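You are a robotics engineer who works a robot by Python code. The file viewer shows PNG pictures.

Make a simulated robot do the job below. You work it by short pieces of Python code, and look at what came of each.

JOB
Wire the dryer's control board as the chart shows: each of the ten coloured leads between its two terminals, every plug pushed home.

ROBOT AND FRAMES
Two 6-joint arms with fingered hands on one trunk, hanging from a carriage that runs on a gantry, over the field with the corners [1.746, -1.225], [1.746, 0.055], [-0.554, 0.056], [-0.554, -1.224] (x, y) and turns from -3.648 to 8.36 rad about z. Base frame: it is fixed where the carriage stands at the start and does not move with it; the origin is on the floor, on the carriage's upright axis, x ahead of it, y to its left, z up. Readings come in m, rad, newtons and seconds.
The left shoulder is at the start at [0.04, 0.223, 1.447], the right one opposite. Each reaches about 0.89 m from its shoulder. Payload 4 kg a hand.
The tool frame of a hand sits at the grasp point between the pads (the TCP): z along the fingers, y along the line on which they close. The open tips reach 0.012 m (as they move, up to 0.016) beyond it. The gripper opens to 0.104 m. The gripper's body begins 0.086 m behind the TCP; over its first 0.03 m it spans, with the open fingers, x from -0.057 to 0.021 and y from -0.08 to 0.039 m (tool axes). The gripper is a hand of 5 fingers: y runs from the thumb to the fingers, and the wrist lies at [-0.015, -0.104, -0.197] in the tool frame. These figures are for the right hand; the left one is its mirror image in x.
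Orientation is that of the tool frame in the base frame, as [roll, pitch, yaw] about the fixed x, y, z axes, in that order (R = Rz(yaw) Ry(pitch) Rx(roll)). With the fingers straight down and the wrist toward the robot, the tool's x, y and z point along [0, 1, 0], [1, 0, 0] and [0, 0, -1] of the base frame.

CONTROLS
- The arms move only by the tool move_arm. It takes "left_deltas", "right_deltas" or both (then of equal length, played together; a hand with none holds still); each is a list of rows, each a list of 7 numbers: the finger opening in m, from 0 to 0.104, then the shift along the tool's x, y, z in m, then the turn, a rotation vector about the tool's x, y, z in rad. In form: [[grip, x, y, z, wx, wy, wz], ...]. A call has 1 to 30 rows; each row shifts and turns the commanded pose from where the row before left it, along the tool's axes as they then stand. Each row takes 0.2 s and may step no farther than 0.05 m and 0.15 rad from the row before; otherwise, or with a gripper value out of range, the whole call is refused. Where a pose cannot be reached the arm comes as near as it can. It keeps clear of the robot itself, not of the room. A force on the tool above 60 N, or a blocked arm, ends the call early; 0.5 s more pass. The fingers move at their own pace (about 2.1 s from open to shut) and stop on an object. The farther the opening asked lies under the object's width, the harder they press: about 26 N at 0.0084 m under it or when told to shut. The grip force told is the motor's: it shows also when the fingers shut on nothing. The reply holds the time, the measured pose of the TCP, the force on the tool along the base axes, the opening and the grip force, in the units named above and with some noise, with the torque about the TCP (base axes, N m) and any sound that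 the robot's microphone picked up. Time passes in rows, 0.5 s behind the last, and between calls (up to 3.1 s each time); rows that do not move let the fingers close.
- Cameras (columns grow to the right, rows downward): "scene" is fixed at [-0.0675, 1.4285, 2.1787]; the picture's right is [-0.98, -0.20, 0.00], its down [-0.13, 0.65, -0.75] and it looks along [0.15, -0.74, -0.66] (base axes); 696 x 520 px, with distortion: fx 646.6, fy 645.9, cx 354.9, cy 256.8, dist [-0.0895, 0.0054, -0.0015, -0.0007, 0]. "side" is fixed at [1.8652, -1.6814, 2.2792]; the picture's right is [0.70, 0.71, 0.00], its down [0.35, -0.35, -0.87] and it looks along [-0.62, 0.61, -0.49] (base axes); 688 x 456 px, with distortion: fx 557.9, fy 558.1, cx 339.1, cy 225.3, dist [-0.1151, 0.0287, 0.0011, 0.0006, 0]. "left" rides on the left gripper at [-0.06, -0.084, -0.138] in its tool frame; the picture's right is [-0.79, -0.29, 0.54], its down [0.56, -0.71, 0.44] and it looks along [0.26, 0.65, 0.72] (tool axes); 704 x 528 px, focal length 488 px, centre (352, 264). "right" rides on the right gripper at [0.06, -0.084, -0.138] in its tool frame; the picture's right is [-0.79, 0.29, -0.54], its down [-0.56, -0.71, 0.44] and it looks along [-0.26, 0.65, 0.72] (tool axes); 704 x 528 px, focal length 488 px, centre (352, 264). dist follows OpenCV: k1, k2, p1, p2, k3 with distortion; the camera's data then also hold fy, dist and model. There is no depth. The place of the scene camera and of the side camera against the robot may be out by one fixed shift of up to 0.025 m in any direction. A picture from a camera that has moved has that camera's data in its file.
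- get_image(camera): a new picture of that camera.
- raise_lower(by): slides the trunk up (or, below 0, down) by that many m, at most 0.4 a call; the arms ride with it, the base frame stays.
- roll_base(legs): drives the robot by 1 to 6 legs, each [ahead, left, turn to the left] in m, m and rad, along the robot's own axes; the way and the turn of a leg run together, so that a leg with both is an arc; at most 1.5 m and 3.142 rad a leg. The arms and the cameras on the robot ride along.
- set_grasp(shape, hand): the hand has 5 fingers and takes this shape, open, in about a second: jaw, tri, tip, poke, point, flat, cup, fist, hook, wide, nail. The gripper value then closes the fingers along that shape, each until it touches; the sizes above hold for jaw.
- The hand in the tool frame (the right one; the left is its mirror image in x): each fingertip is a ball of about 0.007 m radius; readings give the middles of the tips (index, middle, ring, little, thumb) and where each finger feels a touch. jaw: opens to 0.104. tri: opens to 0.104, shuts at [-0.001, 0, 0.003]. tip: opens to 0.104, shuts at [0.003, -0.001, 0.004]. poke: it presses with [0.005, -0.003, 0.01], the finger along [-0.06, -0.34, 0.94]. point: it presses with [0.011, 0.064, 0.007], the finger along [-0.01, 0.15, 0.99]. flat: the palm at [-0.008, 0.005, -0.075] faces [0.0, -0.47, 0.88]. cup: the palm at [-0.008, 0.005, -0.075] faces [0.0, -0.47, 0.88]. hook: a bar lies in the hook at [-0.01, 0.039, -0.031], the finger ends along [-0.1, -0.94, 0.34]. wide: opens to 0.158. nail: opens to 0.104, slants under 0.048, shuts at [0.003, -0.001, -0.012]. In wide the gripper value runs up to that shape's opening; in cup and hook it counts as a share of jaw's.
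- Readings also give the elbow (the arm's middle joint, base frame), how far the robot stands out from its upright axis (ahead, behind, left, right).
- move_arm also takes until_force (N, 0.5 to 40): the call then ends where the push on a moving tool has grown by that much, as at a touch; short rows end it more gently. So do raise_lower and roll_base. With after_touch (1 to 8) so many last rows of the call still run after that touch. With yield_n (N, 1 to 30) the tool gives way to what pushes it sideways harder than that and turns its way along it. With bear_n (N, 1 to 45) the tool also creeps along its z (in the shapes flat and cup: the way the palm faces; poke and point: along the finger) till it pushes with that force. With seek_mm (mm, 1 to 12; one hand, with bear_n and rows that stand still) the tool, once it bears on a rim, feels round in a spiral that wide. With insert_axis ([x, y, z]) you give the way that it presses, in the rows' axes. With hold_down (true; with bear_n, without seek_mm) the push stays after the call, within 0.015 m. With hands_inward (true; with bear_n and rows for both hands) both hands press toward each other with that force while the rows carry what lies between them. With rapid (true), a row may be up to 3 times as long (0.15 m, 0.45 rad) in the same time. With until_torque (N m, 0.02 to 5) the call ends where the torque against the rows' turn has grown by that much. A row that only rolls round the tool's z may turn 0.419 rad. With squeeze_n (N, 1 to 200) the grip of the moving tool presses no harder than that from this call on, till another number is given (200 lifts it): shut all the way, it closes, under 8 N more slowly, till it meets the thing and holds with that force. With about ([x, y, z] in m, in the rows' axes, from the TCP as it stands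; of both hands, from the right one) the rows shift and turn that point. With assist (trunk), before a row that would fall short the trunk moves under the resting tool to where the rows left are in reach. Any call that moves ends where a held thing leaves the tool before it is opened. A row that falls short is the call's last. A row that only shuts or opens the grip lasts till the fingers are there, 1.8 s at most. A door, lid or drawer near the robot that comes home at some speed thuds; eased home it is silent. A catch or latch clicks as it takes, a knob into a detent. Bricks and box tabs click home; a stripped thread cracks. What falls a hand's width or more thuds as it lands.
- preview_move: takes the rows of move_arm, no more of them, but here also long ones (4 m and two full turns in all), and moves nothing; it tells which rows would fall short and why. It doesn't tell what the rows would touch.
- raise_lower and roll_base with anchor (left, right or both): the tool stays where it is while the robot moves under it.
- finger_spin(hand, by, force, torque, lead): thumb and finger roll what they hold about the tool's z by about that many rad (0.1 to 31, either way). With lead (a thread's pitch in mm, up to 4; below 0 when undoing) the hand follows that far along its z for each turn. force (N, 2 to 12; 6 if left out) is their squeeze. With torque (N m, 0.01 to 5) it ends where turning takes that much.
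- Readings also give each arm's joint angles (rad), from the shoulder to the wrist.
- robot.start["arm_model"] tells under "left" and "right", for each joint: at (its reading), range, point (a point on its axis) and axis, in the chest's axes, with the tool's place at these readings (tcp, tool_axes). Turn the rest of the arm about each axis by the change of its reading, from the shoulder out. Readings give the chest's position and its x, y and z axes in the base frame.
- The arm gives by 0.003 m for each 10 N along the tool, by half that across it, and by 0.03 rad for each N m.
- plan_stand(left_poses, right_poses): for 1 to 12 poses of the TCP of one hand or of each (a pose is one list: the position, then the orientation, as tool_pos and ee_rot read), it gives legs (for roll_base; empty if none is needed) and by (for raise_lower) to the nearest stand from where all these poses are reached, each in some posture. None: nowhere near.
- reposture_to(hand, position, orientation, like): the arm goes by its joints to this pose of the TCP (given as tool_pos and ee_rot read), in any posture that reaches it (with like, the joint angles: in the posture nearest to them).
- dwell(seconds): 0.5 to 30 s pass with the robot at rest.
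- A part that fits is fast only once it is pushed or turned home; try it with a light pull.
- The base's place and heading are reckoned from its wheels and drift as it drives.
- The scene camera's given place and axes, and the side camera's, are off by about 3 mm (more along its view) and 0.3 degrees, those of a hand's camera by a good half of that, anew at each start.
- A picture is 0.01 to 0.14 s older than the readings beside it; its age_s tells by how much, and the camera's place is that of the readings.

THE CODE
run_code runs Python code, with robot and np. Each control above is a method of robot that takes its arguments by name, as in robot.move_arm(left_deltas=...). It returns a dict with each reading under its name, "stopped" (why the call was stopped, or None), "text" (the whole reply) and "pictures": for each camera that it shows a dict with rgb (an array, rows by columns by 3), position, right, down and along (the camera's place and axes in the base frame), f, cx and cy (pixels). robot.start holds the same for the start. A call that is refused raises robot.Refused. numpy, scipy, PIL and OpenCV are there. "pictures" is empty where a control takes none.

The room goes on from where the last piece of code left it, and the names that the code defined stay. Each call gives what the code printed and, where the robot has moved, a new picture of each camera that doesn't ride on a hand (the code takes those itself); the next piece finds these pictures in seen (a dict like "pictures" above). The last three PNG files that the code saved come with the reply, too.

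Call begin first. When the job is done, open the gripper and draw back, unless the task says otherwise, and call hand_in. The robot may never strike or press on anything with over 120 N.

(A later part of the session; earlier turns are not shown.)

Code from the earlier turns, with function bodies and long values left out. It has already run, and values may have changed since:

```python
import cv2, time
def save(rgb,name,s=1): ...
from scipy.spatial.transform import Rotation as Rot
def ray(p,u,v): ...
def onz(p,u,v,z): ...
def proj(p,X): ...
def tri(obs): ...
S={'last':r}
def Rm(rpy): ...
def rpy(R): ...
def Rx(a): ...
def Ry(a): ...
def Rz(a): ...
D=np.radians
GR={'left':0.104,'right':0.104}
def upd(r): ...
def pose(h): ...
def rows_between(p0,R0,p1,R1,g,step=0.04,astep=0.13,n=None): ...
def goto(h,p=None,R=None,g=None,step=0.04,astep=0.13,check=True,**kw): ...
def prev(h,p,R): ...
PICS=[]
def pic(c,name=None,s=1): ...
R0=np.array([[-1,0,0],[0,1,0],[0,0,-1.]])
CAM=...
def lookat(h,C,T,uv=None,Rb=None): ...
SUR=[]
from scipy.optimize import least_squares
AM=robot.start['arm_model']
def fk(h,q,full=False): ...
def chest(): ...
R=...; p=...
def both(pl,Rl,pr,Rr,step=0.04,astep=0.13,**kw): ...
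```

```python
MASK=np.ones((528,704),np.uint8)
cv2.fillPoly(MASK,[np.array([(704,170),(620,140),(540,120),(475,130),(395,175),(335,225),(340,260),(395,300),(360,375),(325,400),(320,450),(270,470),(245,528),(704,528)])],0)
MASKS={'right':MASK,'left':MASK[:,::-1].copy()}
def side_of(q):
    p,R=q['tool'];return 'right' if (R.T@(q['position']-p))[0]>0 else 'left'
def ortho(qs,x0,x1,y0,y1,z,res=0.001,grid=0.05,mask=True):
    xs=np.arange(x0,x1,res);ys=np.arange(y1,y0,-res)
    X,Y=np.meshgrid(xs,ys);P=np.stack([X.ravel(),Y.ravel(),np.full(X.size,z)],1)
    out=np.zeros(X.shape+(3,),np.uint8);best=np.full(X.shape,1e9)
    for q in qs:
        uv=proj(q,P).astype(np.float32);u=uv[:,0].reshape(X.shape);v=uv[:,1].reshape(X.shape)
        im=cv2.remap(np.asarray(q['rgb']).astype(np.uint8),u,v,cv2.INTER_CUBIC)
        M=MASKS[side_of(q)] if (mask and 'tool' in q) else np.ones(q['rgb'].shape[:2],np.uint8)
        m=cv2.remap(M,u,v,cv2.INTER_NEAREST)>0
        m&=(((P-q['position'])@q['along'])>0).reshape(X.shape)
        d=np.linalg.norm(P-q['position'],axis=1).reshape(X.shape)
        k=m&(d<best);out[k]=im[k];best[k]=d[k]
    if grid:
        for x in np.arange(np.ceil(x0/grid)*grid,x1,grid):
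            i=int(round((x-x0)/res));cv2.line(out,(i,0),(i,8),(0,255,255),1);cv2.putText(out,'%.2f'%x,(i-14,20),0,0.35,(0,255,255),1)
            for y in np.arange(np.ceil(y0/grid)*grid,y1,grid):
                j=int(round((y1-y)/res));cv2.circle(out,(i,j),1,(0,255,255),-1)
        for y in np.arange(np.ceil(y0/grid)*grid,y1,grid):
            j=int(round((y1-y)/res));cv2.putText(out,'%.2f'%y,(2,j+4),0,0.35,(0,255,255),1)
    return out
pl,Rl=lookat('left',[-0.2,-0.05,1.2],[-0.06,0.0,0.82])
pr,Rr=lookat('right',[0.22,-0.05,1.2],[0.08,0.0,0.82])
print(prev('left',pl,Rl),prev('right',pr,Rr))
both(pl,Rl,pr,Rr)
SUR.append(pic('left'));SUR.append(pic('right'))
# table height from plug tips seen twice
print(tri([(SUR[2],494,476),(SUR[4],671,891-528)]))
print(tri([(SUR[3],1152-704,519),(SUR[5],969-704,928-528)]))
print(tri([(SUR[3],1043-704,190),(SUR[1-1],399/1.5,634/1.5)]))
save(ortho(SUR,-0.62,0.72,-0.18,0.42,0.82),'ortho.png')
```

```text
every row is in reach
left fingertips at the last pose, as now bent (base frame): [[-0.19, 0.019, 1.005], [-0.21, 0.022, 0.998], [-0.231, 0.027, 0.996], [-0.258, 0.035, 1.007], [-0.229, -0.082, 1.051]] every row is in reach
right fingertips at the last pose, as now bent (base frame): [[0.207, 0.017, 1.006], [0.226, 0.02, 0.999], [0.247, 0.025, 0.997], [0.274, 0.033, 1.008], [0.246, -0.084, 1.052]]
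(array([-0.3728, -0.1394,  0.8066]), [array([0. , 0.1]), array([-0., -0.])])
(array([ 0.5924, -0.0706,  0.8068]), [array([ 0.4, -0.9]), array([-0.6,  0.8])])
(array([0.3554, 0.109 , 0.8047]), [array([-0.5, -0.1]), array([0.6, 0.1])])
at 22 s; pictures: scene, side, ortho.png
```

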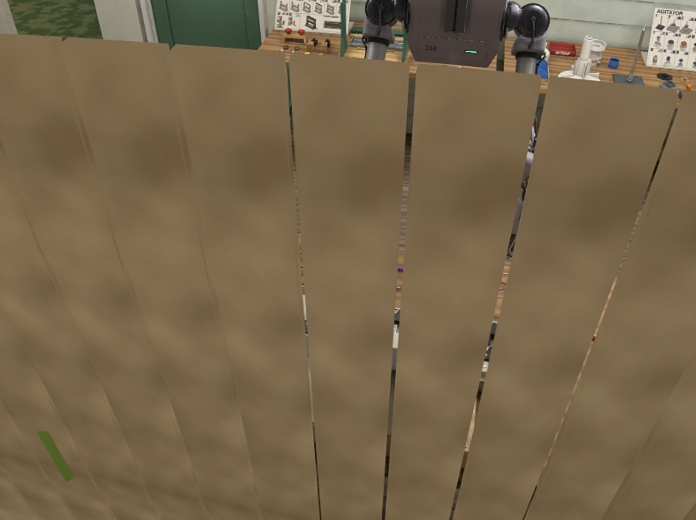

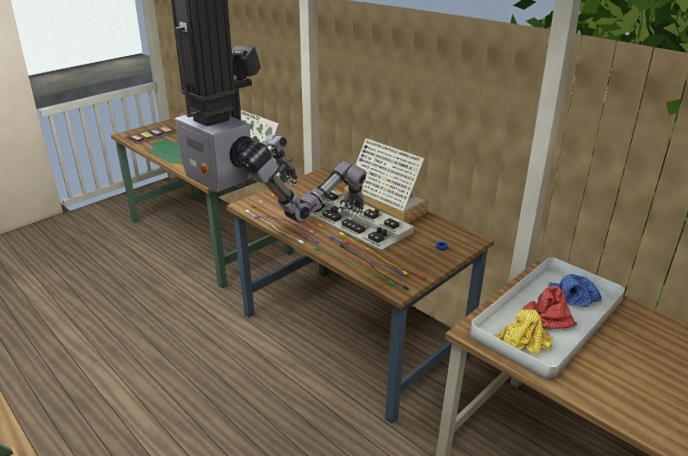

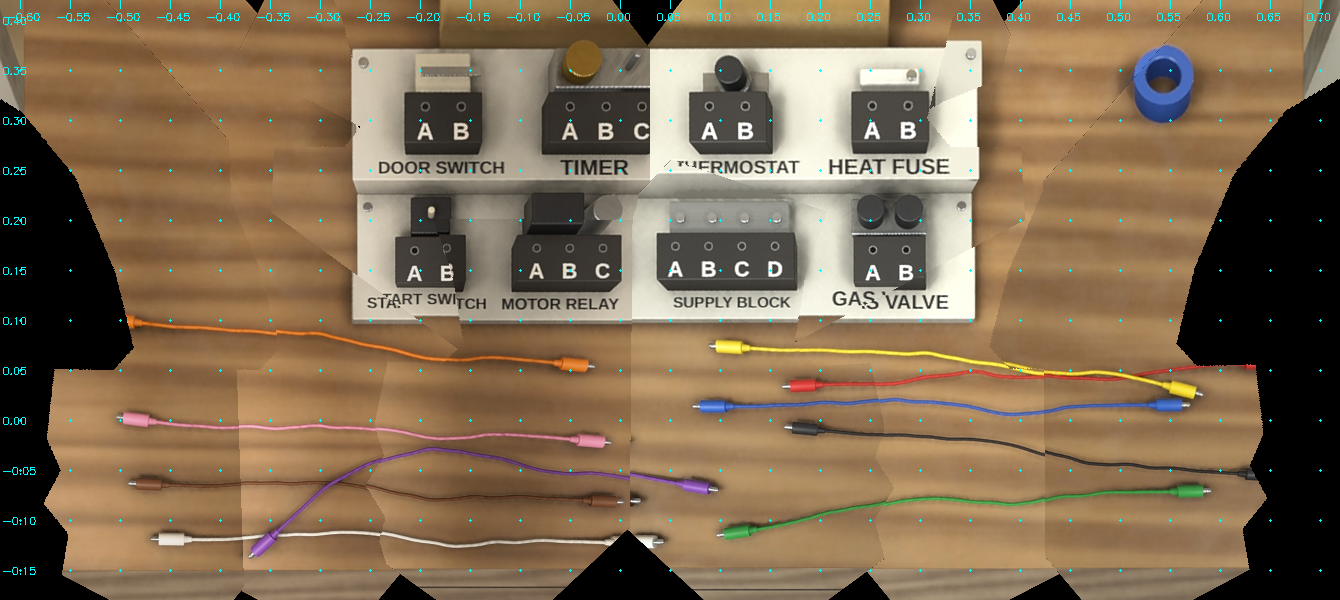

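```python
save(ortho(SUR,-0.62,0.72,-0.18,0.42,0.805),'ortho.png')
def grip(h,g,n=1,**kw):
    GR[h]=g
    return upd(robot.move_arm(**{h+'_deltas':[[g,0,0,0,0,0,0]]*n},**kw))
both([-0.2,0.0,1.05],R0,[0.2,0.0,1.05],R0)
ims=[]
for sh in ['tip','tri','nail']:
    r=upd(robot.set_grasp(shape=sh,hand='right'))
    for g in [0.03,0.014]:
        r=grip('right',g)
        print(sh,g,r['right_gripper_width'],r['right_fingertips'])
        ims.append(pic('right')['rgb'])
save(np.vstack([np.hstack(ims[0::2]),np.hstack(ims[1::2])]),'m.png',0.8)
```

```text
> right hand out of reach, approached as far as the arm can: row 5 (row 5: the arm would meet the robot's body; short by 0.005 m and 0.052 rad)
tip 0.03 0.0299 [[0.0072, 0.0188, 0.0041], [-0.0097, -0.0044, -0.0465], [-0.0262, -0.007, -0.0552], [-0.0416, -0.0098, -0.0623], [-0.0005, -0.0212, 0.0015]]
tip 0.014 0.0145 [[0.0071, 0.0133, 0.0042], [-0.0097, -0.0044, -0.0465], [-0.0262, -0.007, -0.0552], [-0.0416, -0.0098, -0.0623], [0.0006, -0.0137, 0.002]]
tri 0.03 0.0307 [[0.0075, 0.0222, 0.0043], [-0.01, 0.0214, 0.0025], [-0.0267, -0.0063, -0.0563], [-0.0416, -0.0098, -0.0623], [-0.0001, -0.0223, 0.0032]]
tri 0.014 0.0152 [[0.0073, 0.0136, 0.0035], [-0.0104, 0.014, 0.0042], [-0.0267, -0.0063, -0.0563], [-0.0416, -0.0098, -0.0623], [-0.0007, -0.0135, 0.0028]]
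nail 0.03 0.0306 [[0.0079, 0.0209, -0.012], [-0.0108, -0.0046, -0.0465], [-0.0264, -0.007, -0.0551], [-0.0418, -0.0098, -0.0608], [0.0003, -0.0224, -0.0125]]
nail 0.014 0.014 [[0.0074, 0.0125, -0.0119], [-0.0108, -0.0046, -0.0465], [-0.0264, -0.007, -0.0551], [-0.042, -0.0093, -0.0616], [0.0012, -0.0147, -0.0131]]
at 36 s; pictures: scene, side, ortho.png, m.png
```

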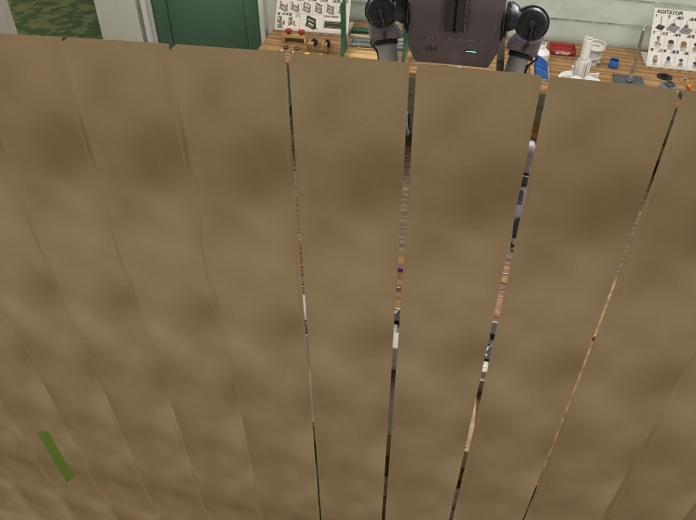

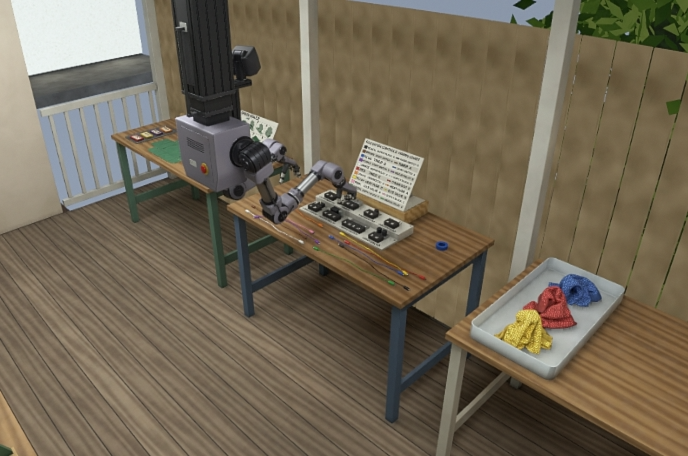

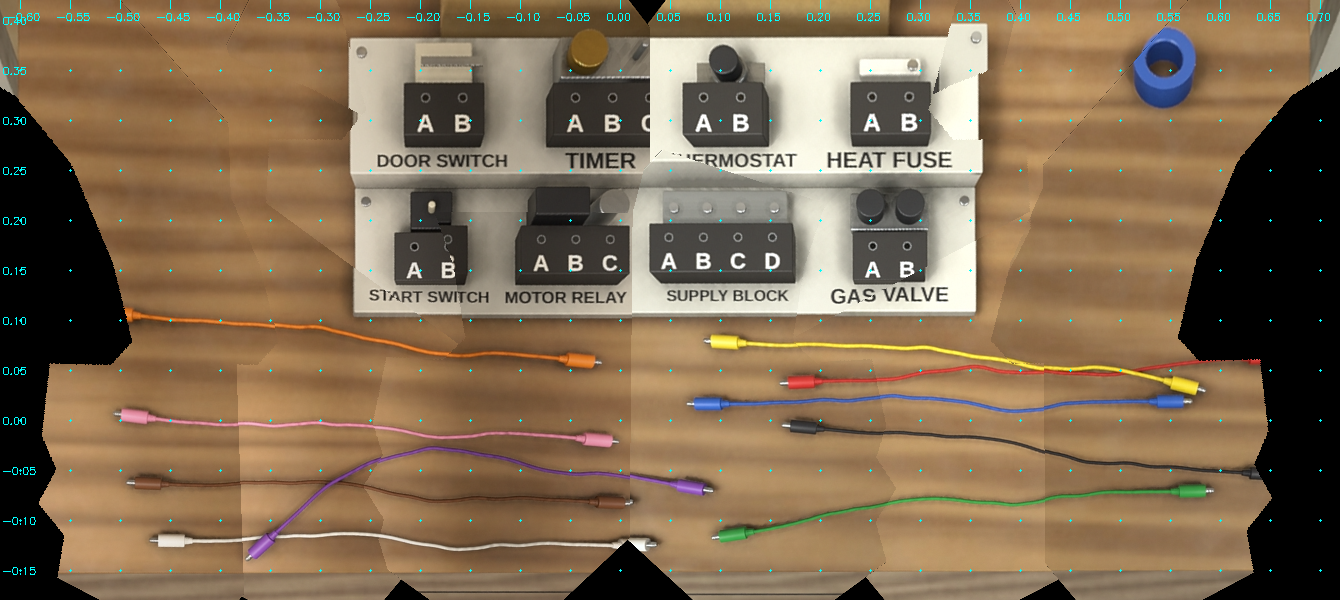

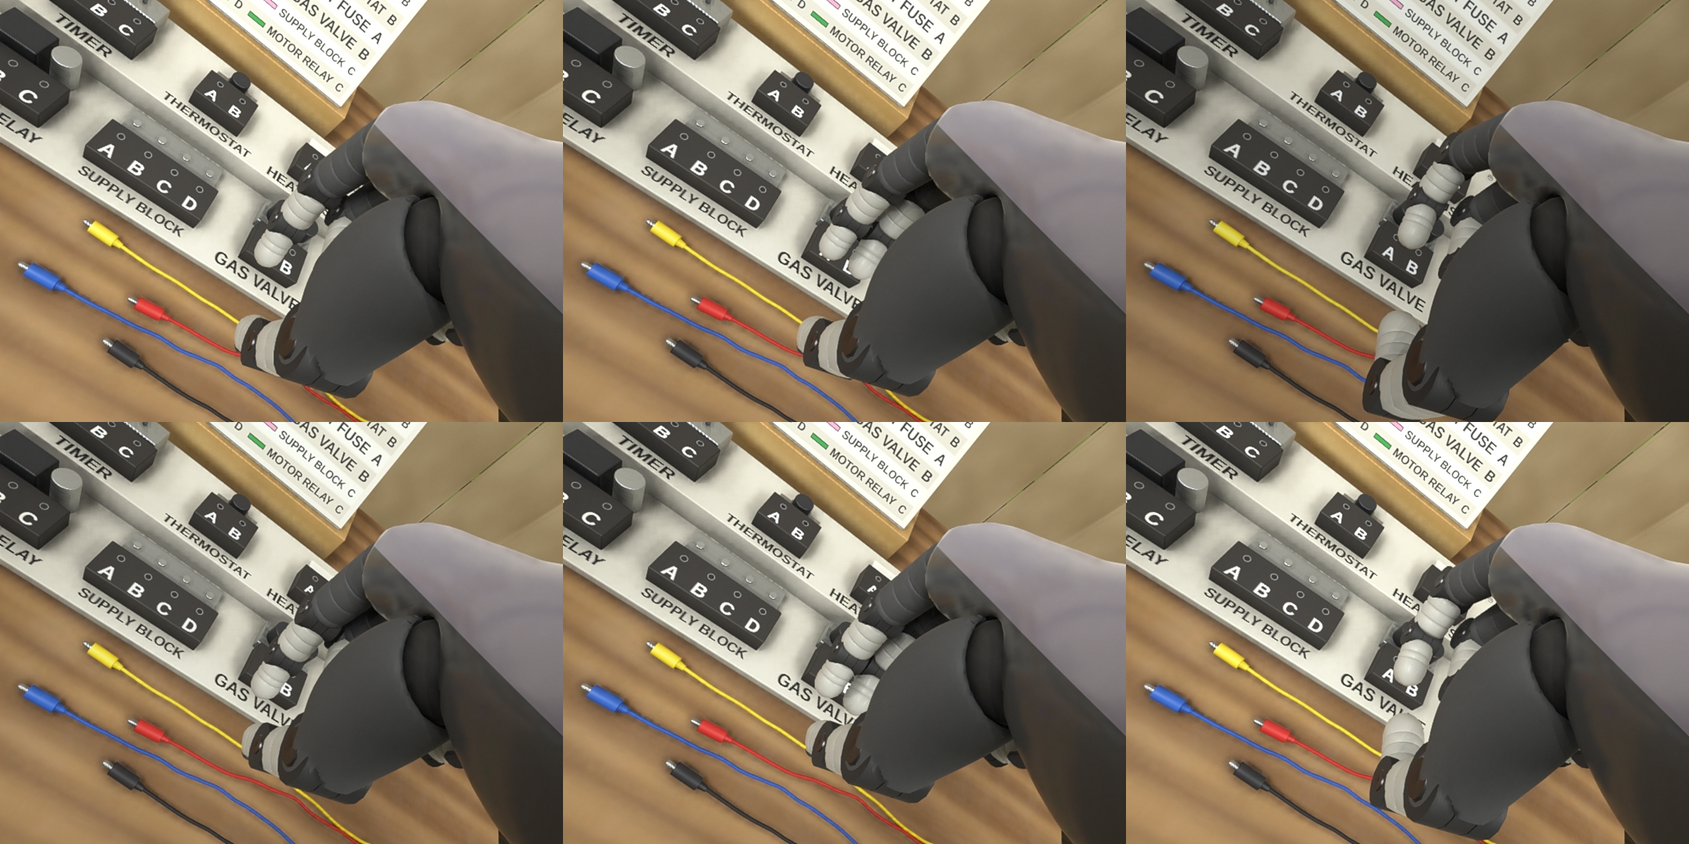

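```python
upd(robot.set_grasp(shape='tip',hand='right'));grip('right',0.014)
pr=np.array([0.22,0.05,1.08])
goto('right',pr,R0)
Rb=Rz(D(-70))@R0
pl,Rl=lookat('left',[-0.12,0.0,1.17],pr+[0,0,0.05],uv=(500,200),Rb=Rb)
print(pl,rpy(Rl),prev('left',pl,Rl))
print(prev('right',pr,Rz(D(90))@R0))
```

```text
[0.0217 0.0864 1.1236] [2.3643 0.1207 1.7819] every row is in reach
left fingertips at the last pose, as now bent (base frame): [[0.064, 0.089, 1.164], [0.061, 0.11, 1.161], [0.054, 0.13, 1.161], [0.033, 0.151, 1.168], [-0.018, 0.073, 1.081]]
every row is in reach
right fingertips at the last pose, as now bent (base frame): [[0.206, 0.045, 1.077], [0.224, 0.062, 1.128], [0.227, 0.078, 1.136], [0.23, 0.094, 1.143], [0.235, 0.052, 1.077]]
at 41 s; pictures: scene, side
```

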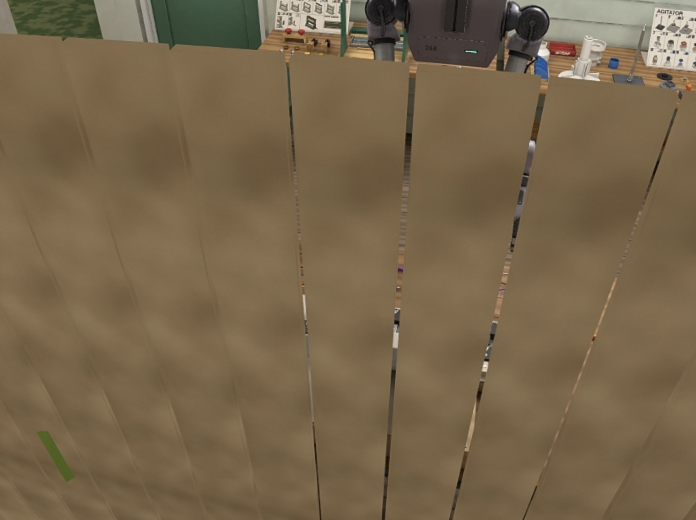

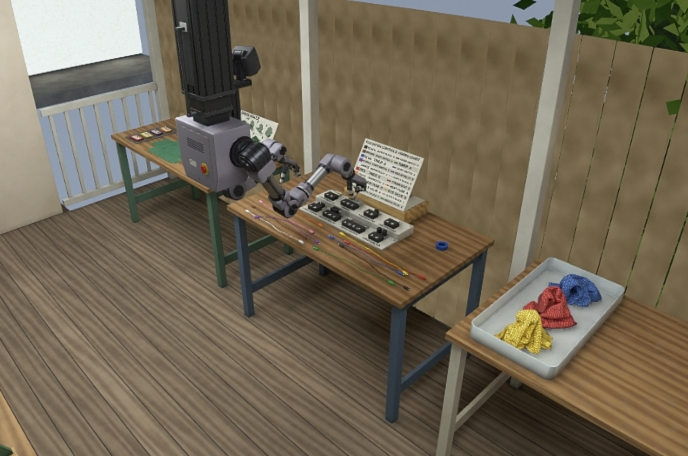

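```python
goto('left',pl,Rl)
def drawaxes(q,h,s=1.0,crop=None):
    im=np.array(q['rgb']).astype(np.uint8).copy()
    p,R=pose(h);o=proj(q,p)[0]
    for k,c in enumerate([(255,0,0),(0,255,0),(0,128,255)]):
        e=proj(q,p+0.03*R[:,k])[0];cv2.line(im,tuple(np.round(o).astype(int)),tuple(np.round(e).astype(int)),c,1)
    return im
a=pic('left');ia=drawaxes(a,'right')
goto('right',pr,Rz(D(90))@R0)
b=pic('left');ib=drawaxes(b,'right')
print(S['last']['right_joint angles'])
save(np.hstack([ia[:400,300:],ib[:400,300:]]),'m.png',2)
```

```text
[0.826, 0.105, 0.0, 1.091, 0.763, -1.871, -1.4]
at 47 s; pictures: scene, side, m.png
```

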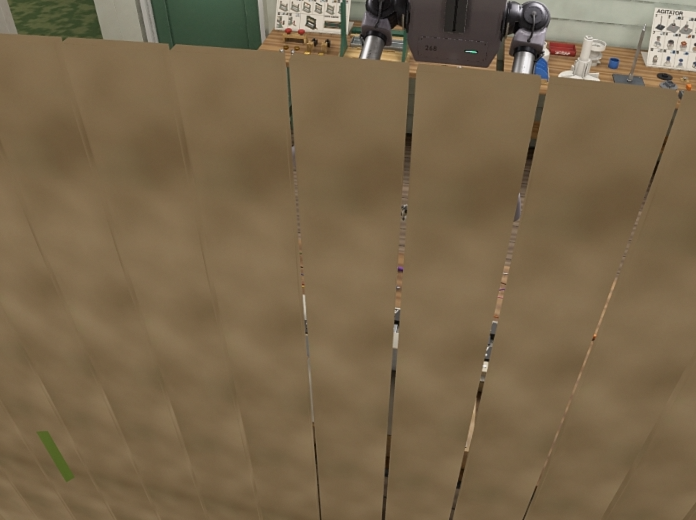

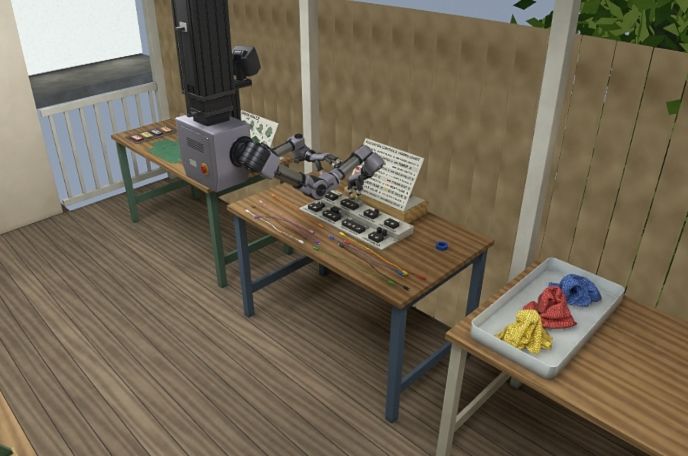

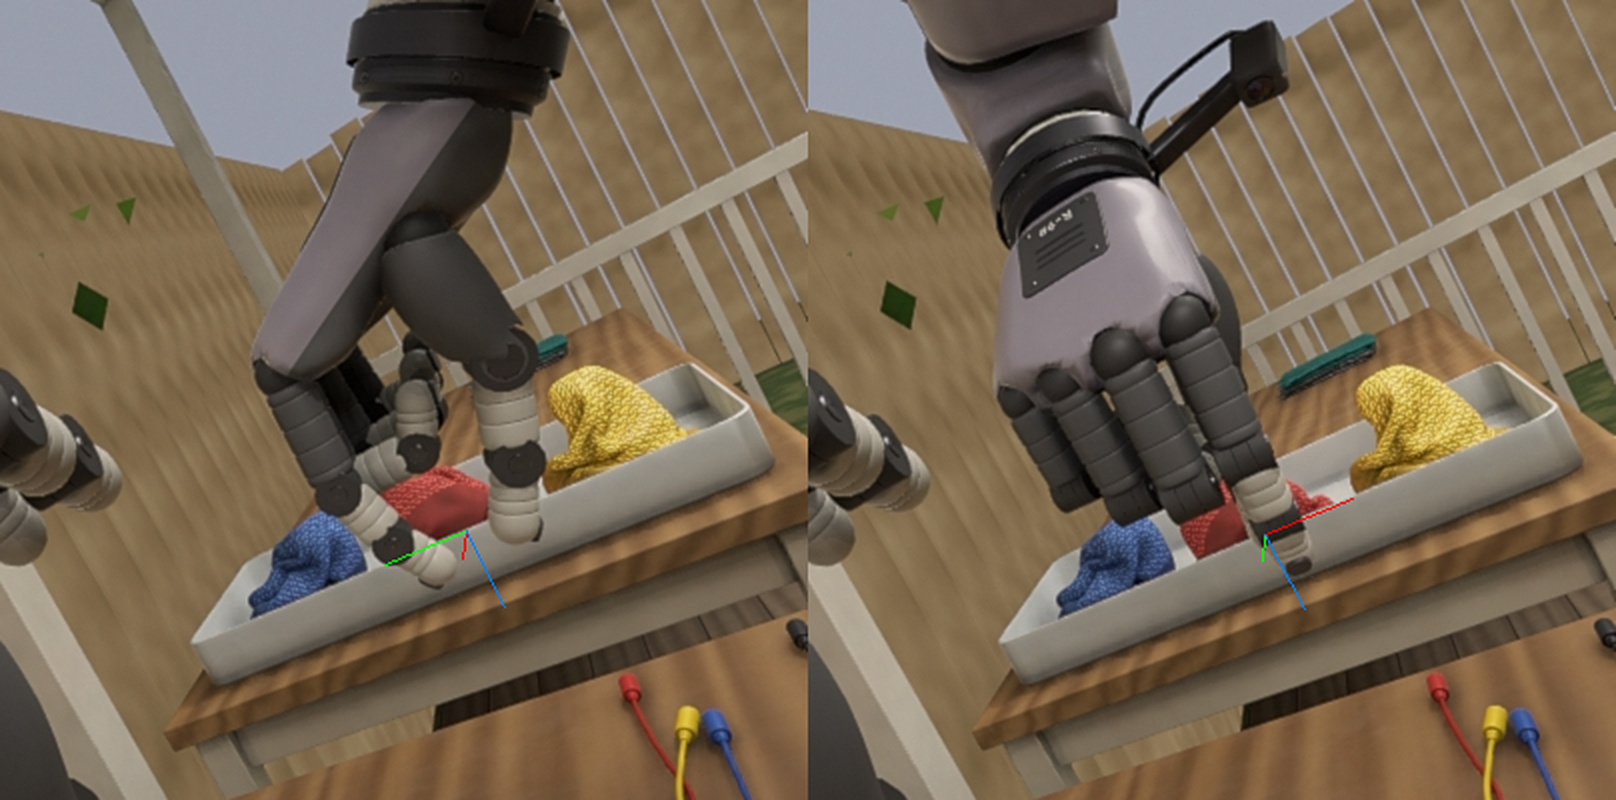

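```python
both([-0.25,0.05,1.05],R0,[0.27,0.05,1.05],R0)
upd(robot.set_grasp(shape='tip',hand='left'));grip('left',0.03);grip('right',0.03)
def mirror(p,R,xc=0.0):
    M=np.diag([-1,1,1.]);p=np.array(p);return np.array([2*xc-p[0],p[1],p[2]]),M@R@M
CAL=[]
views=[([0.26,0.10,1.10],[0.2,0.23,0.85],0),([0.16,0.08,1.12],[0.1,0.23,0.85],20),([0.2,0.02,1.05],[0.1,0.23,0.85],60),([0.32,0.05,1.05],[0.2,0.23,0.85],50),([0.2,0.1,1.12],[0.2,0.23,0.85],-20)]
for C,T,yaw in views:
    pr,Rr=lookat('right',C,T,uv=(190,230),Rb=Rz(D(yaw))@R0)
    pl,Rl=mirror(pr,Rr)
    t=prev('right',pr,Rr).split('\n')[0];print(pr,t)
    if 'every' in t and pr[2]>0.93:
        both(pl,Rl,pr,Rr)
        CAL.append(pic('left'));CAL.append(pic('right'))
save(np.vstack([np.hstack([q['rgb'] for q in CAL[0::2]]),np.hstack([q['rgb'] for q in CAL[1::2]])]),'m.png',0.6)
```

```text
[0.2919 0.1703 0.9459] right hand would fall short: row 2 (row 2: the arm is stretched; short by 0.024 m and 0.035 rad; the last pose is in reach with the trunk moved by -0.1 m; with assist the robot looks for a place from which the rows are in reach)
[0.1946 0.1711 0.9779] every row is in reach
  > left hand out of reach, approached as far as the arm can: row 4 (row 4: the arm is stretched; short by 0.007 m and 0.017 rad)
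[0.2001 0.1681 0.9619] every row is in reach
[0.3092 0.1866 0.9455] right hand would fall short: row 2 (row 2: the arm is stretched; short by 0.044 m and 0.087 rad; the last pose is in reach with the trunk moved by -0.1 m; with assist the robot looks for a place from which the rows are in reach)
[0.2604 0.1429 0.9644] every row is in reach
at 61 s; pictures: scene, side, m.png
```

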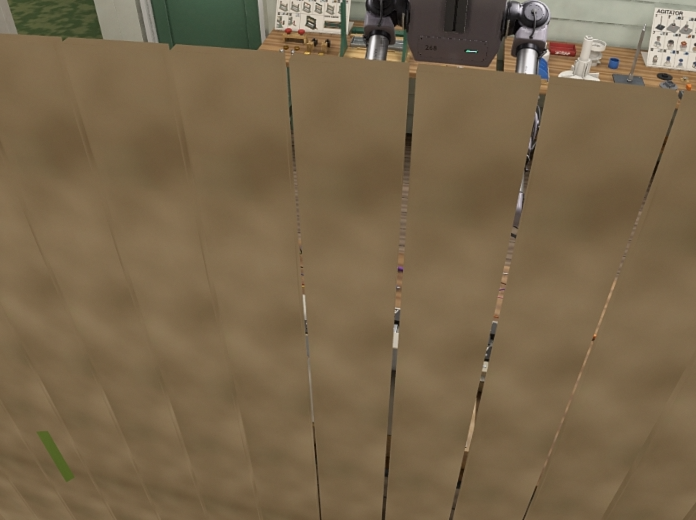

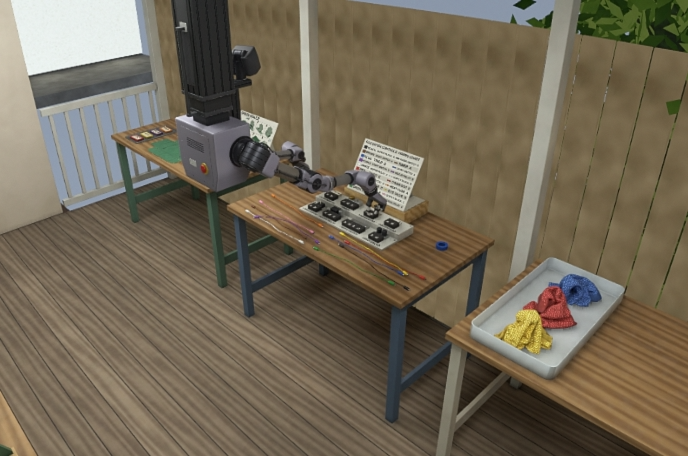

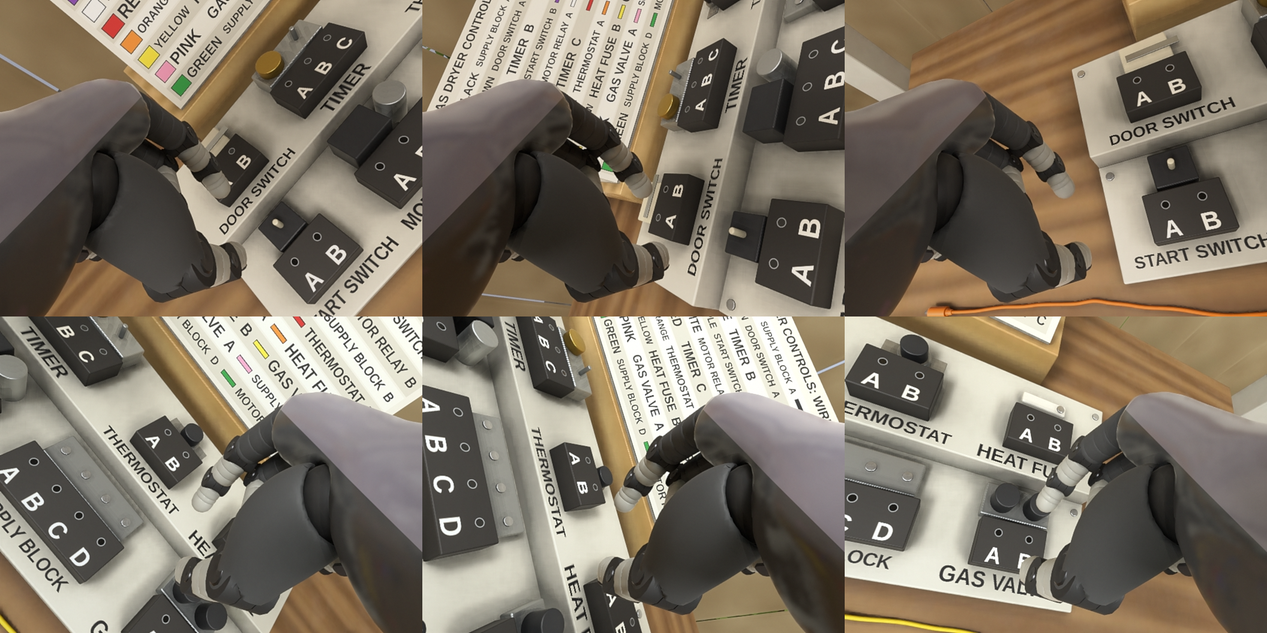

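```python
print(tri([(SUR[0],320/1.5,446/1.5),(CAL[5],(998-845)/.6,(532-317)/.6)]))
print(tri([(SUR[0],447/1.5,275/1.5),(CAL[5],(1036-845)/.6,(414-317)/.6)]))
zl=tri([(SUR[0],320/1.5,446/1.5),(CAL[5],(998-845)/.6,(532-317)/.6)])[0][2]
zu=tri([(SUR[0],447/1.5,275/1.5),(CAL[5],(1036-845)/.6,(414-317)/.6)])[0][2]
SK={}
for n,(u,v),z in [('thermoA',(237,117),zu),('thermoB',(286,153),zu),('fuseA',(447,275),zu),('fuseB',(489,308),zu),('gasA',(320,446),zl),('gasB',(367,478),zl),('supA',(8,233),zl),('supB',(63,271),zl),('supC',(118,308),zl),('supD',(170,344),zl)]:
    SK[n]=onz(SUR[0],u/1.5,v/1.5,z)
for n,(u,v),z in [('doorA',(613,274),zu),('doorB',(657,240),zu),('timerA',(799,133),zu),('timerB',(849,96),zu),('timerC',(899,58),zu),('startA',(726,456),zl),('startB',(774,423),zl),('motorA',(912,328),zl),('motorB',(967,292),zl),('motorC',(1022,254),zl)]:
    SK[n]=onz(SUR[1],u/1.5,v/1.5,z)
for k,v in SK.items(): print(k,v)
def patch(q,c,half=0.012,res=0.0002):
    n=int(round(half/res));a=np.arange(-n,n+1)*res
    X,Y=np.meshgrid(c[0]+a,c[1]-a);P=np.stack([X.ravel(),Y.ravel(),np.full(X.size,c[2])],1)
    uv=proj(q,P).astype(np.float32)
    return cv2.remap(np.asarray(q['rgb']).astype(np.uint8),uv[:,0].reshape(X.shape),uv[:,1].reshape(X.shape),cv2.INTER_CUBIC)
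save(np.hstack([patch(CAL[5],SK['gasA']),patch(CAL[5],SK['supD']),patch(CAL[1],SK['supB']),patch(CAL[3],SK['supC']),patch(SUR[0],SK['supC'])]),'m.png',2)
```

```text
(array([0.2532, 0.1677, 0.8354]), [array([ 0.8, -0.9]), array([-0.6,  1.7])])
(array([0.2523, 0.2706, 0.8974]), [array([ 0.2, -1.8]), array([0.5, 2.7])])
thermoA [0.1191 0.2682 0.8974]
thermoB [0.1486 0.2688 0.8974]
fuseA [0.2531 0.2691 0.8974]
fuseB [0.2824 0.2686 0.8974]
gasA [0.2531 0.1666 0.8354]
gasB [0.285  0.1667 0.8354]
supA [0.0612 0.1663 0.8354]
supB [0.0929 0.1662 0.8354]
supC [0.1251 0.1665 0.8354]
supD [0.1569 0.1663 0.8354]
doorA [-0.1965  0.2675  0.8974]
doorB [-0.1669  0.2679  0.8974]
timerA [-0.0775  0.2677  0.8974]
timerB [-0.048   0.2674  0.8974]
timerC [-0.0189  0.2675  0.8974]
startA [-0.2058  0.1652  0.8354]
startB [-0.174   0.1654  0.8354]
motorA [-0.0871  0.166   0.8354]
motorB [-0.0549  0.1654  0.8354]
motorC [-0.0229  0.1657  0.8354]
at 61 s; pictures: m.png
```

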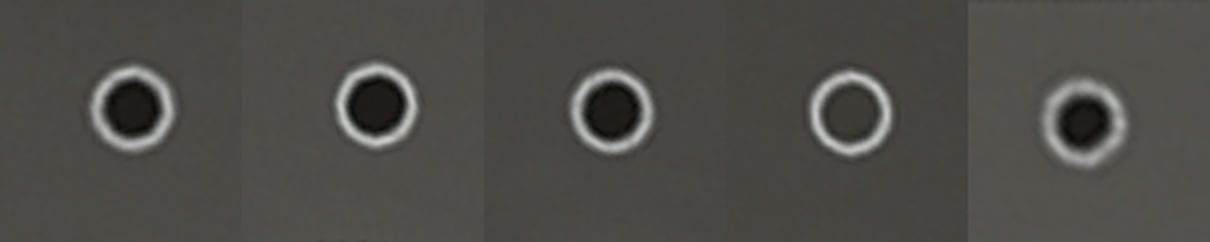

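```python
UP=['doorA','doorB','timerA','timerB','timerC','thermoA','thermoB','fuseA','fuseB']
for k in UP:
    q=SUR[0] if SK[k][0]>0.05 else SUR[1]
    SK[k]=onz(q,*proj(q,SK[k])[0],0.868)
def ringT(res=0.0002):
    n=int(0.0062/res);a=np.arange(-n,n+1)*res;X,Y=np.meshgrid(a,a);r=np.hypot(X,Y)
    return np.exp(-((r-0.0037)/0.0007)**2).astype(np.float32)
RT=ringT()
def findring(q,c,half=0.016,res=0.0002):
    uv=proj(q,c)[0]
    if not(6<uv[0]<698 and 6<uv[1]<522) or (c-q['position'])@q['along']<0.02: return None
    g=patch(q,c,half,res).astype(np.float32).mean(2)
    m=cv2.matchTemplate(g,RT,cv2.TM_CCOEFF_NORMED)
    j,i=np.unravel_index(m.argmax(),m.shape)
    if i in(0,m.shape[1]-1) or j in (0,m.shape[0]-1): return None
    sub=lambda a,b,c:0.5*(a-c)/(a-2*b+c)
    di=sub(*m[j,i-1:i+2]);dj=sub(*m[j-1:j+2,i]);n=(m.shape[0]-1)/2
    P=c+np.array([(i+di-n)*res,-(j+dj-n)*res,0])
    return P,proj(q,P)[0],m.max()
ALL=[q for q in PICS]
OBS=[]
for i,q in enumerate(ALL):
    for k,c in SK.items():
        f=findring(q,c)
        if f and f[2]>0.6: OBS.append((i,k,f[1],f[2]))
print(len(ALL),len(OBS))
# nominal camera-in-tool
for h in ['left','right']:
    A=[];P=[]
    for q in ALL:
        if side_of(q)==h:
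            p,R=q['tool'];A.append(R.T@np.stack([q['right'],q['down'],q['along']],1));P.append(R.T@(q['position']-p))
    print(h,np.mean(P,0),np.std(P,0));print(np.mean(A,0),np.std(A,0).max())
    U,_,V=np.linalg.svd(np.mean(A,0));CAM[h]['Rc']=U@V;CAM[h]['pc']=np.mean(P,0)
def camR(q): return np.stack([q['right'],q['down'],q['along']],1)
names=list(SK)
def corr(q,e,d=np.zeros(6)):
    R=camR(q);p=q['position']+R@e[:3]+d[:3];R=Rot.from_rotvec(d[3:]).as_matrix()@R@Rot.from_rotvec(e[3:6]).as_matrix()
    o=dict(q);o.update(position=p,right=R[:,0],down=R[:,1],along=R[:,2]);return o
used=sorted(set(o[0] for o in OBS))
def unpack(x):
    E={'left':x[:6],'right':x[6:12]};z=x[12:14];xy=x[14:54].reshape(20,2);d=x[54:].reshape(-1,6)
    return E,{k:np.array([*xy[i],z[int(k in UP)]]) for i,k in enumerate(names)},d
def resid(x):
    E,K,d=unpack(x);qs={i:corr(ALL[i],E[side_of(ALL[i])],d[j]) for j,i in enumerate(used)}
    r=[(proj(qs[i],K[k])[0]-uv)/0.25 for i,k,uv,s in OBS]
    return np.concatenate([np.ravel(r),(d/np.array([.0004]*3+[.001]*3)).ravel(),x[:12]/np.array(([.002]*3+[.003]*3)*2)])
x0=np.concatenate([np.zeros(12),[0.835,0.868],np.array([SK[k][:2] for k in names]).ravel(),np.zeros(6*len(used))])
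sol=least_squares(resid,x0,loss='soft_l1',x_scale=1e-3,max_nfev=30)
E,K,d=unpack(sol.x);print(E);print(d.std(0));rr=resid(sol.x)[:2*len(OBS)]*0.25;print(np.median(abs(rr)),abs(rr).max())
for k in names: print(k,K[k],sum(o[1]==k for o in OBS))
print(np.sqrt(np.diag(np.linalg.inv(sol.jac.T@sol.jac)))[:16])
```

```text
24 152
left [-0.0598 -0.0844 -0.1375] [0.0007 0.0006 0.0008]
[[-0.7886  0.5586  0.2571]
 [-0.2885 -0.7053  0.6476]
 [ 0.543   0.4366  0.7173]] 0.0012501144416524794
right [ 0.0614 -0.0834 -0.1375] [0.0008 0.0005 0.0008]
[[-0.7885 -0.5586 -0.2576]
 [ 0.2887 -0.7058  0.6469]
 [-0.5431  0.4357  0.7178]] 0.0015782569494576038
{'left': array([-0.0002, -0.0009, -0.002 , -0.0007, -0.0004,  0.0003]), 'right': array([ 0.0001,  0.0008, -0.0019,  0.0003,  0.0014, -0.0001])}
[0.0002 0.0002 0.0003 0.0005 0.0006 0.0007]
0.025220542232830212 0.2464329529598217
thermoA [0.109  0.2862 0.8677] 12
thermoB [0.1411 0.2862 0.8677] 12
fuseA [0.2544 0.2864 0.8677] 8
fuseB [0.2865 0.2865 0.8677] 4
gasA [0.2546 0.1661 0.8354] 4
gasB [0.2867 0.1661 0.8354] 7
supA [0.0622 0.1658 0.8354] 9
supB [0.0942 0.1659 0.8354] 10
supC [0.1262 0.166  0.8354] 11
supD [0.1583 0.166  0.8354] 11
doorA [-0.1962  0.2859  0.8677] 4
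doorB [-0.1642  0.2859  0.8677] 5
timerA [-0.0671  0.2857  0.8677] 4
timerB [-0.0351  0.2858  0.8677] 5
timerC [-0.0031  0.2858  0.8677] 11
startA [-0.2063  0.1657  0.8354] 5
startB [-0.1742  0.1658  0.8354] 6
motorA [-0.0871  0.1657  0.8354] 4
motorB [-0.055   0.1657  0.8354] 10
motorC [-0.023   0.1658  0.8354] 10
[0.0007 0.0007 0.0005 0.0013 0.0015 0.0012 0.0006 0.0006 0.0005 0.0012 0.0012 0.0009 0.0006 0.0006 0.0006 0.0006]
at 61 s; pictures: none, as the robot has not moved
```

```python
SK=K;ECAM=E
def intool(q,p,R):
    o=dict(q);o.update(position=R.T@(q['position']-p),right=R.T@q['right'],down=R.T@q['down'],along=R.T@q['along']);return o
ta=intool(corr(a,E['left']),np.array([0.22,0.05,1.08]),R0);tb=intool(corr(b,E['left']),np.array([0.22,0.05,1.08]),Rz(D(90))@R0)
A_=lambda u,v:(ta,300+u/2,v/2);B_=lambda u,v:(tb,300+(u-808)/2,v/2)
for n,pa,pb in [('iMCP',(280,372),(1187,318)),('iPIP',(335,495),(1252,458)),('iDIP',(390,543),(1283,520)),('itip',(435,568),(1295,552))]:
    print(n,tri([A_(*pa),B_(*pb)]))
def onplane(q,u,v,k,val):
    o,d=ray(q,u,v);return o+d*(val-o[k])/d[k]
for n,pa in [('ttip',(512,520)),('tIP',(514,463)),('tMCP',(500,355)),('tmid',(450,290)),('tCMC',(420,240))]:
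    print(n,onplane(*A_(*pa),0,0.004))
for n,pb,y in [('mMCP',(1118,350),0.03),('mPIP',(1190,497),0.03),('rMCP',(1058,390),0.03),('rPIP',(1122,502),0.025),('lMCP',(1018,405),0.025),('lPIP',(1070,490),0.015),('lens',(1262,88),-0.084),('camtop',(1268,22),-0.1),('camR',(1288,90),-0.084),('camL',(1238,100),-0.084)]:
    print(n,onplane(*B_(*pb),1,y))
cq=lambda q:corr(q,ECAM[side_of(q)])
# heights of parts
U0,U1=cq(SUR[0]),cq(SUR[1]);C=[cq(q) for q in CAL]
cl=lambda i,u,v:(C[2*i],(u-422.4*i)/.6,v/.6);cr=lambda i,u,v:(C[2*i+1],(u-422.4*i)/.6,(v-316.8)/.6)
print('gas coil',tri([(U0,354/1.5,390/1.5),cr(2,1003,497)]))
print('thermo cap',tri([(U0,298/1.5,105/1.5),cr(2,914,346)]))
print('start btn',tri([(U1,711/1.5,386/1.5),cl(2,1171,161),cl(1,733,230)]))
print('relay can',tri([(U1,972/1.5,201/1.5),cl(0,391,93),cl(1,772,61)]))
print('timer knob',tri([(U1,771/1.5,76/1.5),cl(0,267,63)]))
save(np.hstack([ortho([cq(q) for q in CAL+SUR[:2]],-0.28,0.37,0.09,0.38,0.85,res=0.0005)]),'m.png')
```

```text
iMCP (array([ 0.0121,  0.0264, -0.0787]), [array([-0. , -0.1]), array([0.1, 0.1])])
iPIP (array([ 0.0103,  0.0304, -0.0316]), [array([0.2, 0.6]), array([-0.4, -0.5])])
iDIP (array([ 0.0086,  0.022 , -0.0077]), [array([0.2, 0.9]), array([-0.7, -0.7])])
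itip (array([0.0061, 0.0128, 0.0068]), [array([0.1, 0.1]), array([-0.1, -0. ])])
ttip [ 0.004  -0.0165  0.0021]
tIP [ 0.004  -0.0252 -0.0153]
tMCP [ 0.004  -0.0364 -0.0495]
tmid [ 0.004  -0.0321 -0.0754]
tCMC [ 0.004  -0.0311 -0.094 ]
mMCP [-0.0103  0.03   -0.0805]
mPIP [-0.0121  0.03   -0.028 ]
rMCP [-0.0334  0.03   -0.0784]
rPIP [-0.0338  0.025  -0.035 ]
lMCP [-0.0493  0.025  -0.0802]
lPIP [-0.0508  0.015  -0.045 ]
lens [ 0.0608 -0.084  -0.1385]
camtop [ 0.0732 -0.1    -0.1605]
camR [ 0.0683 -0.084  -0.1326]
camL [ 0.0516 -0.084  -0.1395]
gas coil (array([0.2501, 0.203 , 0.8399]), [array([-0.3,  0.4]), array([ 0.1, -0.6])])
thermo cap (array([0.1274, 0.3137, 0.873 ]), [array([0. , 0.1]), array([-0.2, -0.1])])
start btn (array([-0.1894,  0.2007,  0.8464]), [array([-0.3,  0.4]), array([ 0.8, -0.5]), array([-0. ,  0.2])])
relay can (array([-0.0213,  0.2018,  0.8424]), [array([1.4, 0.8]), array([-1.5, -1. ]), array([-0.2,  0.9])])
timer knob (array([-0.0585,  0.322 ,  0.8774]), [array([-0.8,  0.7]), array([ 0.6, -0.9])])
at 61 s; pictures: m.png
```

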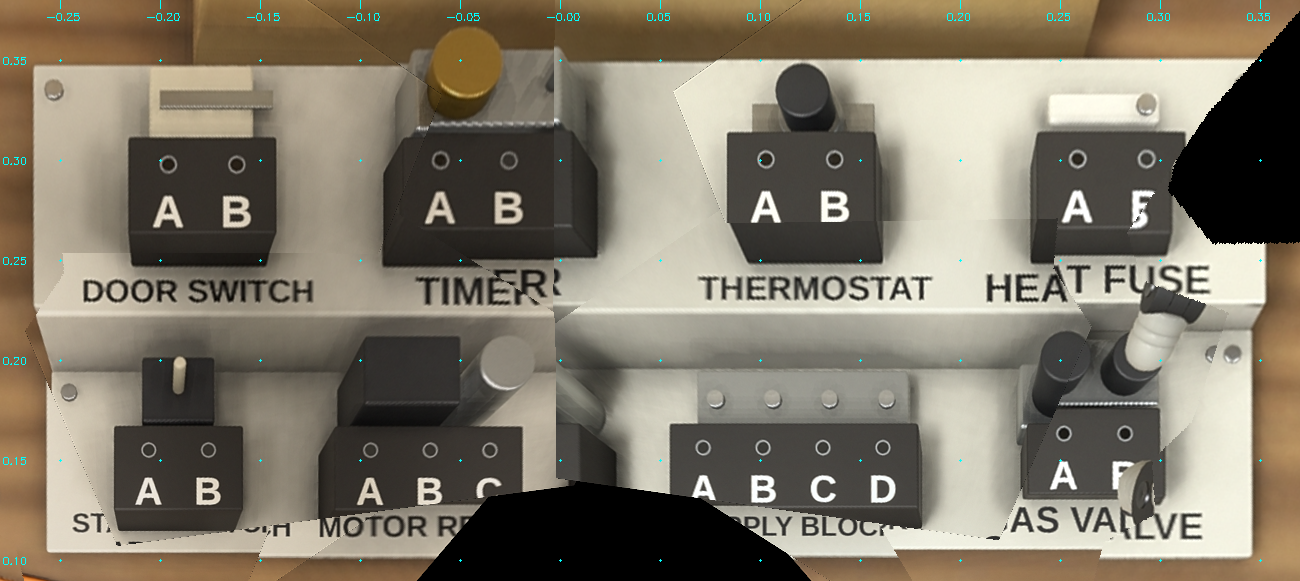

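```python
def seg(a,b,ra,rb,n=4): return [list(np.array(a)*(1-t)+np.array(b)*t)+[ra*(1-t)+rb*t] for t in np.linspace(0,1,n)]
HS={'tips':[[0.007,0.0133,0.004,0.007],[0.0006,-0.0137,0.002,0.0075]],
 'index':seg((0.0086,0.022,-0.008),(0.0103,0.0304,-0.0316),.008,.009)+seg((0.0103,0.0304,-0.0316),(0.012,0.0264,-0.079),.009,.011),
 'thumb':seg((0.002,-0.025,-0.0153),(0.004,-0.036,-0.0495),.010,.014)+seg((0.004,-0.032,-0.07),(0.003,-0.031,-0.094),.02,.018,2),
 'curl':seg((-0.011,0.028,-0.030),(-0.01,0.003,-0.032),.009,.008)+seg((-0.031,0.025,-0.036),(-0.028,0,-0.04),.009,.008)+seg((-0.049,0.015,-0.047),(-0.045,-0.004,-0.048),.008,.008)+seg((-0.049,0.015,-0.047),(-0.049,0.02,-0.08),.008,.01),
 'palm':seg((-0.04,0.01,-0.09),(-0.035,-0.04,-0.12),.018,.02)+seg((0.005,0.01,-0.09),(0.0,-0.04,-0.12),.018,.02),
 'cam':[[0.064,-0.094,-0.149,0.022]],
 'wrist':[[-0.015,-0.06,-0.14,0.04],[-0.015,-0.104,-0.197,0.055]]}
HS={k:np.array(v) for k,v in HS.items()}
pc=np.array([0.0038,-0.0002,0.003]);ey=np.array([0.0065,0.027,0.0022]);ey/=np.linalg.norm(ey)
ez=np.array([0,0,1.]);ez-=ey*(ez@ey);ez/=np.linalg.norm(ez);ex=np.cross(ey,ez)
for th in [65,60,55,50,45,40,-40,-45,-50,-55,-60]:
    a=np.sin(D(th))*ex+np.cos(D(th))*ez
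    dn=np.cross(a,ey)*np.sign(th)
    f=lambda d,z0:{k:round(float(1000*(z0-(v[:,:3]-pc)@d-v[:,3]).min())) for k,v in HS.items() if k!='tips'}
    print(th,'pick',f(dn,0.0075),'\n    ins',f(a,0.016))
```

```text
65 pick {'index': 11, 'thumb': 14, 'curl': 18, 'palm': 54, 'cam': 151, 'wrist': 90} 
    ins {'index': 14, 'thumb': 9, 'curl': 36, 'palm': 39, 'cam': -17, 'wrist': 36}
60 pick {'index': 10, 'thumb': 14, 'curl': 13, 'palm': 47, 'cam': 152, 'wrist': 85} 
    ins {'index': 15, 'thumb': 11, 'curl': 38, 'palm': 46, 'cam': -3, 'wrist': 49}
55 pick {'index': 10, 'thumb': 13, 'curl': 9, 'palm': 40, 'cam': 151, 'wrist': 78} 
    ins {'index': 16, 'thumb': 12, 'curl': 40, 'palm': 53, 'cam': 11, 'wrist': 58}
50 pick {'index': 9, 'thumb': 13, 'curl': 3, 'palm': 32, 'cam': 149, 'wrist': 70} 
    ins {'index': 17, 'thumb': 13, 'curl': 41, 'palm': 59, 'cam': 26, 'wrist': 68}
45 pick {'index': 8, 'thumb': 12, 'curl': -4, 'palm': 23, 'cam': 145, 'wrist': 62} 
    ins {'index': 17, 'thumb': 15, 'curl': 43, 'palm': 65, 'cam': 40, 'wrist': 76}
40 pick {'index': 7, 'thumb': 11, 'curl': -10, 'palm': 15, 'cam': 141, 'wrist': 53} 
    ins {'index': 18, 'thumb': 16, 'curl': 44, 'palm': 70, 'cam': 54, 'wrist': 84}
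-40 pick {'index': 8, 'thumb': 5, 'curl': 33, 'palm': 51, 'cam': 17, 'wrist': 59} 
    ins {'index': 17, 'thumb': 21, 'curl': 11, 'palm': 40, 'cam': 157, 'wrist': 79}
-45 pick {'index': 9, 'thumb': 6, 'curl': 34, 'palm': 56, 'cam': 31, 'wrist': 68} 
    ins {'index': 17, 'thumb': 20, 'curl': 5, 'palm': 32, 'cam': 154, 'wrist': 70}
-50 pick {'index': 10, 'thumb': 7, 'curl': 35, 'palm': 62, 'cam': 45, 'wrist': 76} 
    ins {'index': 16, 'thumb': 20, 'curl': -2, 'palm': 23, 'cam': 149, 'wrist': 61}
-55 pick {'index': 10, 'thumb': 9, 'curl': 36, 'palm': 67, 'cam': 58, 'wrist': 83} 
    ins {'index': 15, 'thumb': 19, 'curl': -8, 'palm': 14, 'cam': 143, 'wrist': 51}
-60 pick {'index': 11, 'thumb': 10, 'curl': 37, 'palm': 71, 'cam': 71, 'wrist': 89} 
    ins {'index': 14, 'thumb': 18, 'curl': -15, 'palm': 5, 'cam': 136, 'wrist': 41}
at 61 s; pictures: none, as the robot has not moved
```

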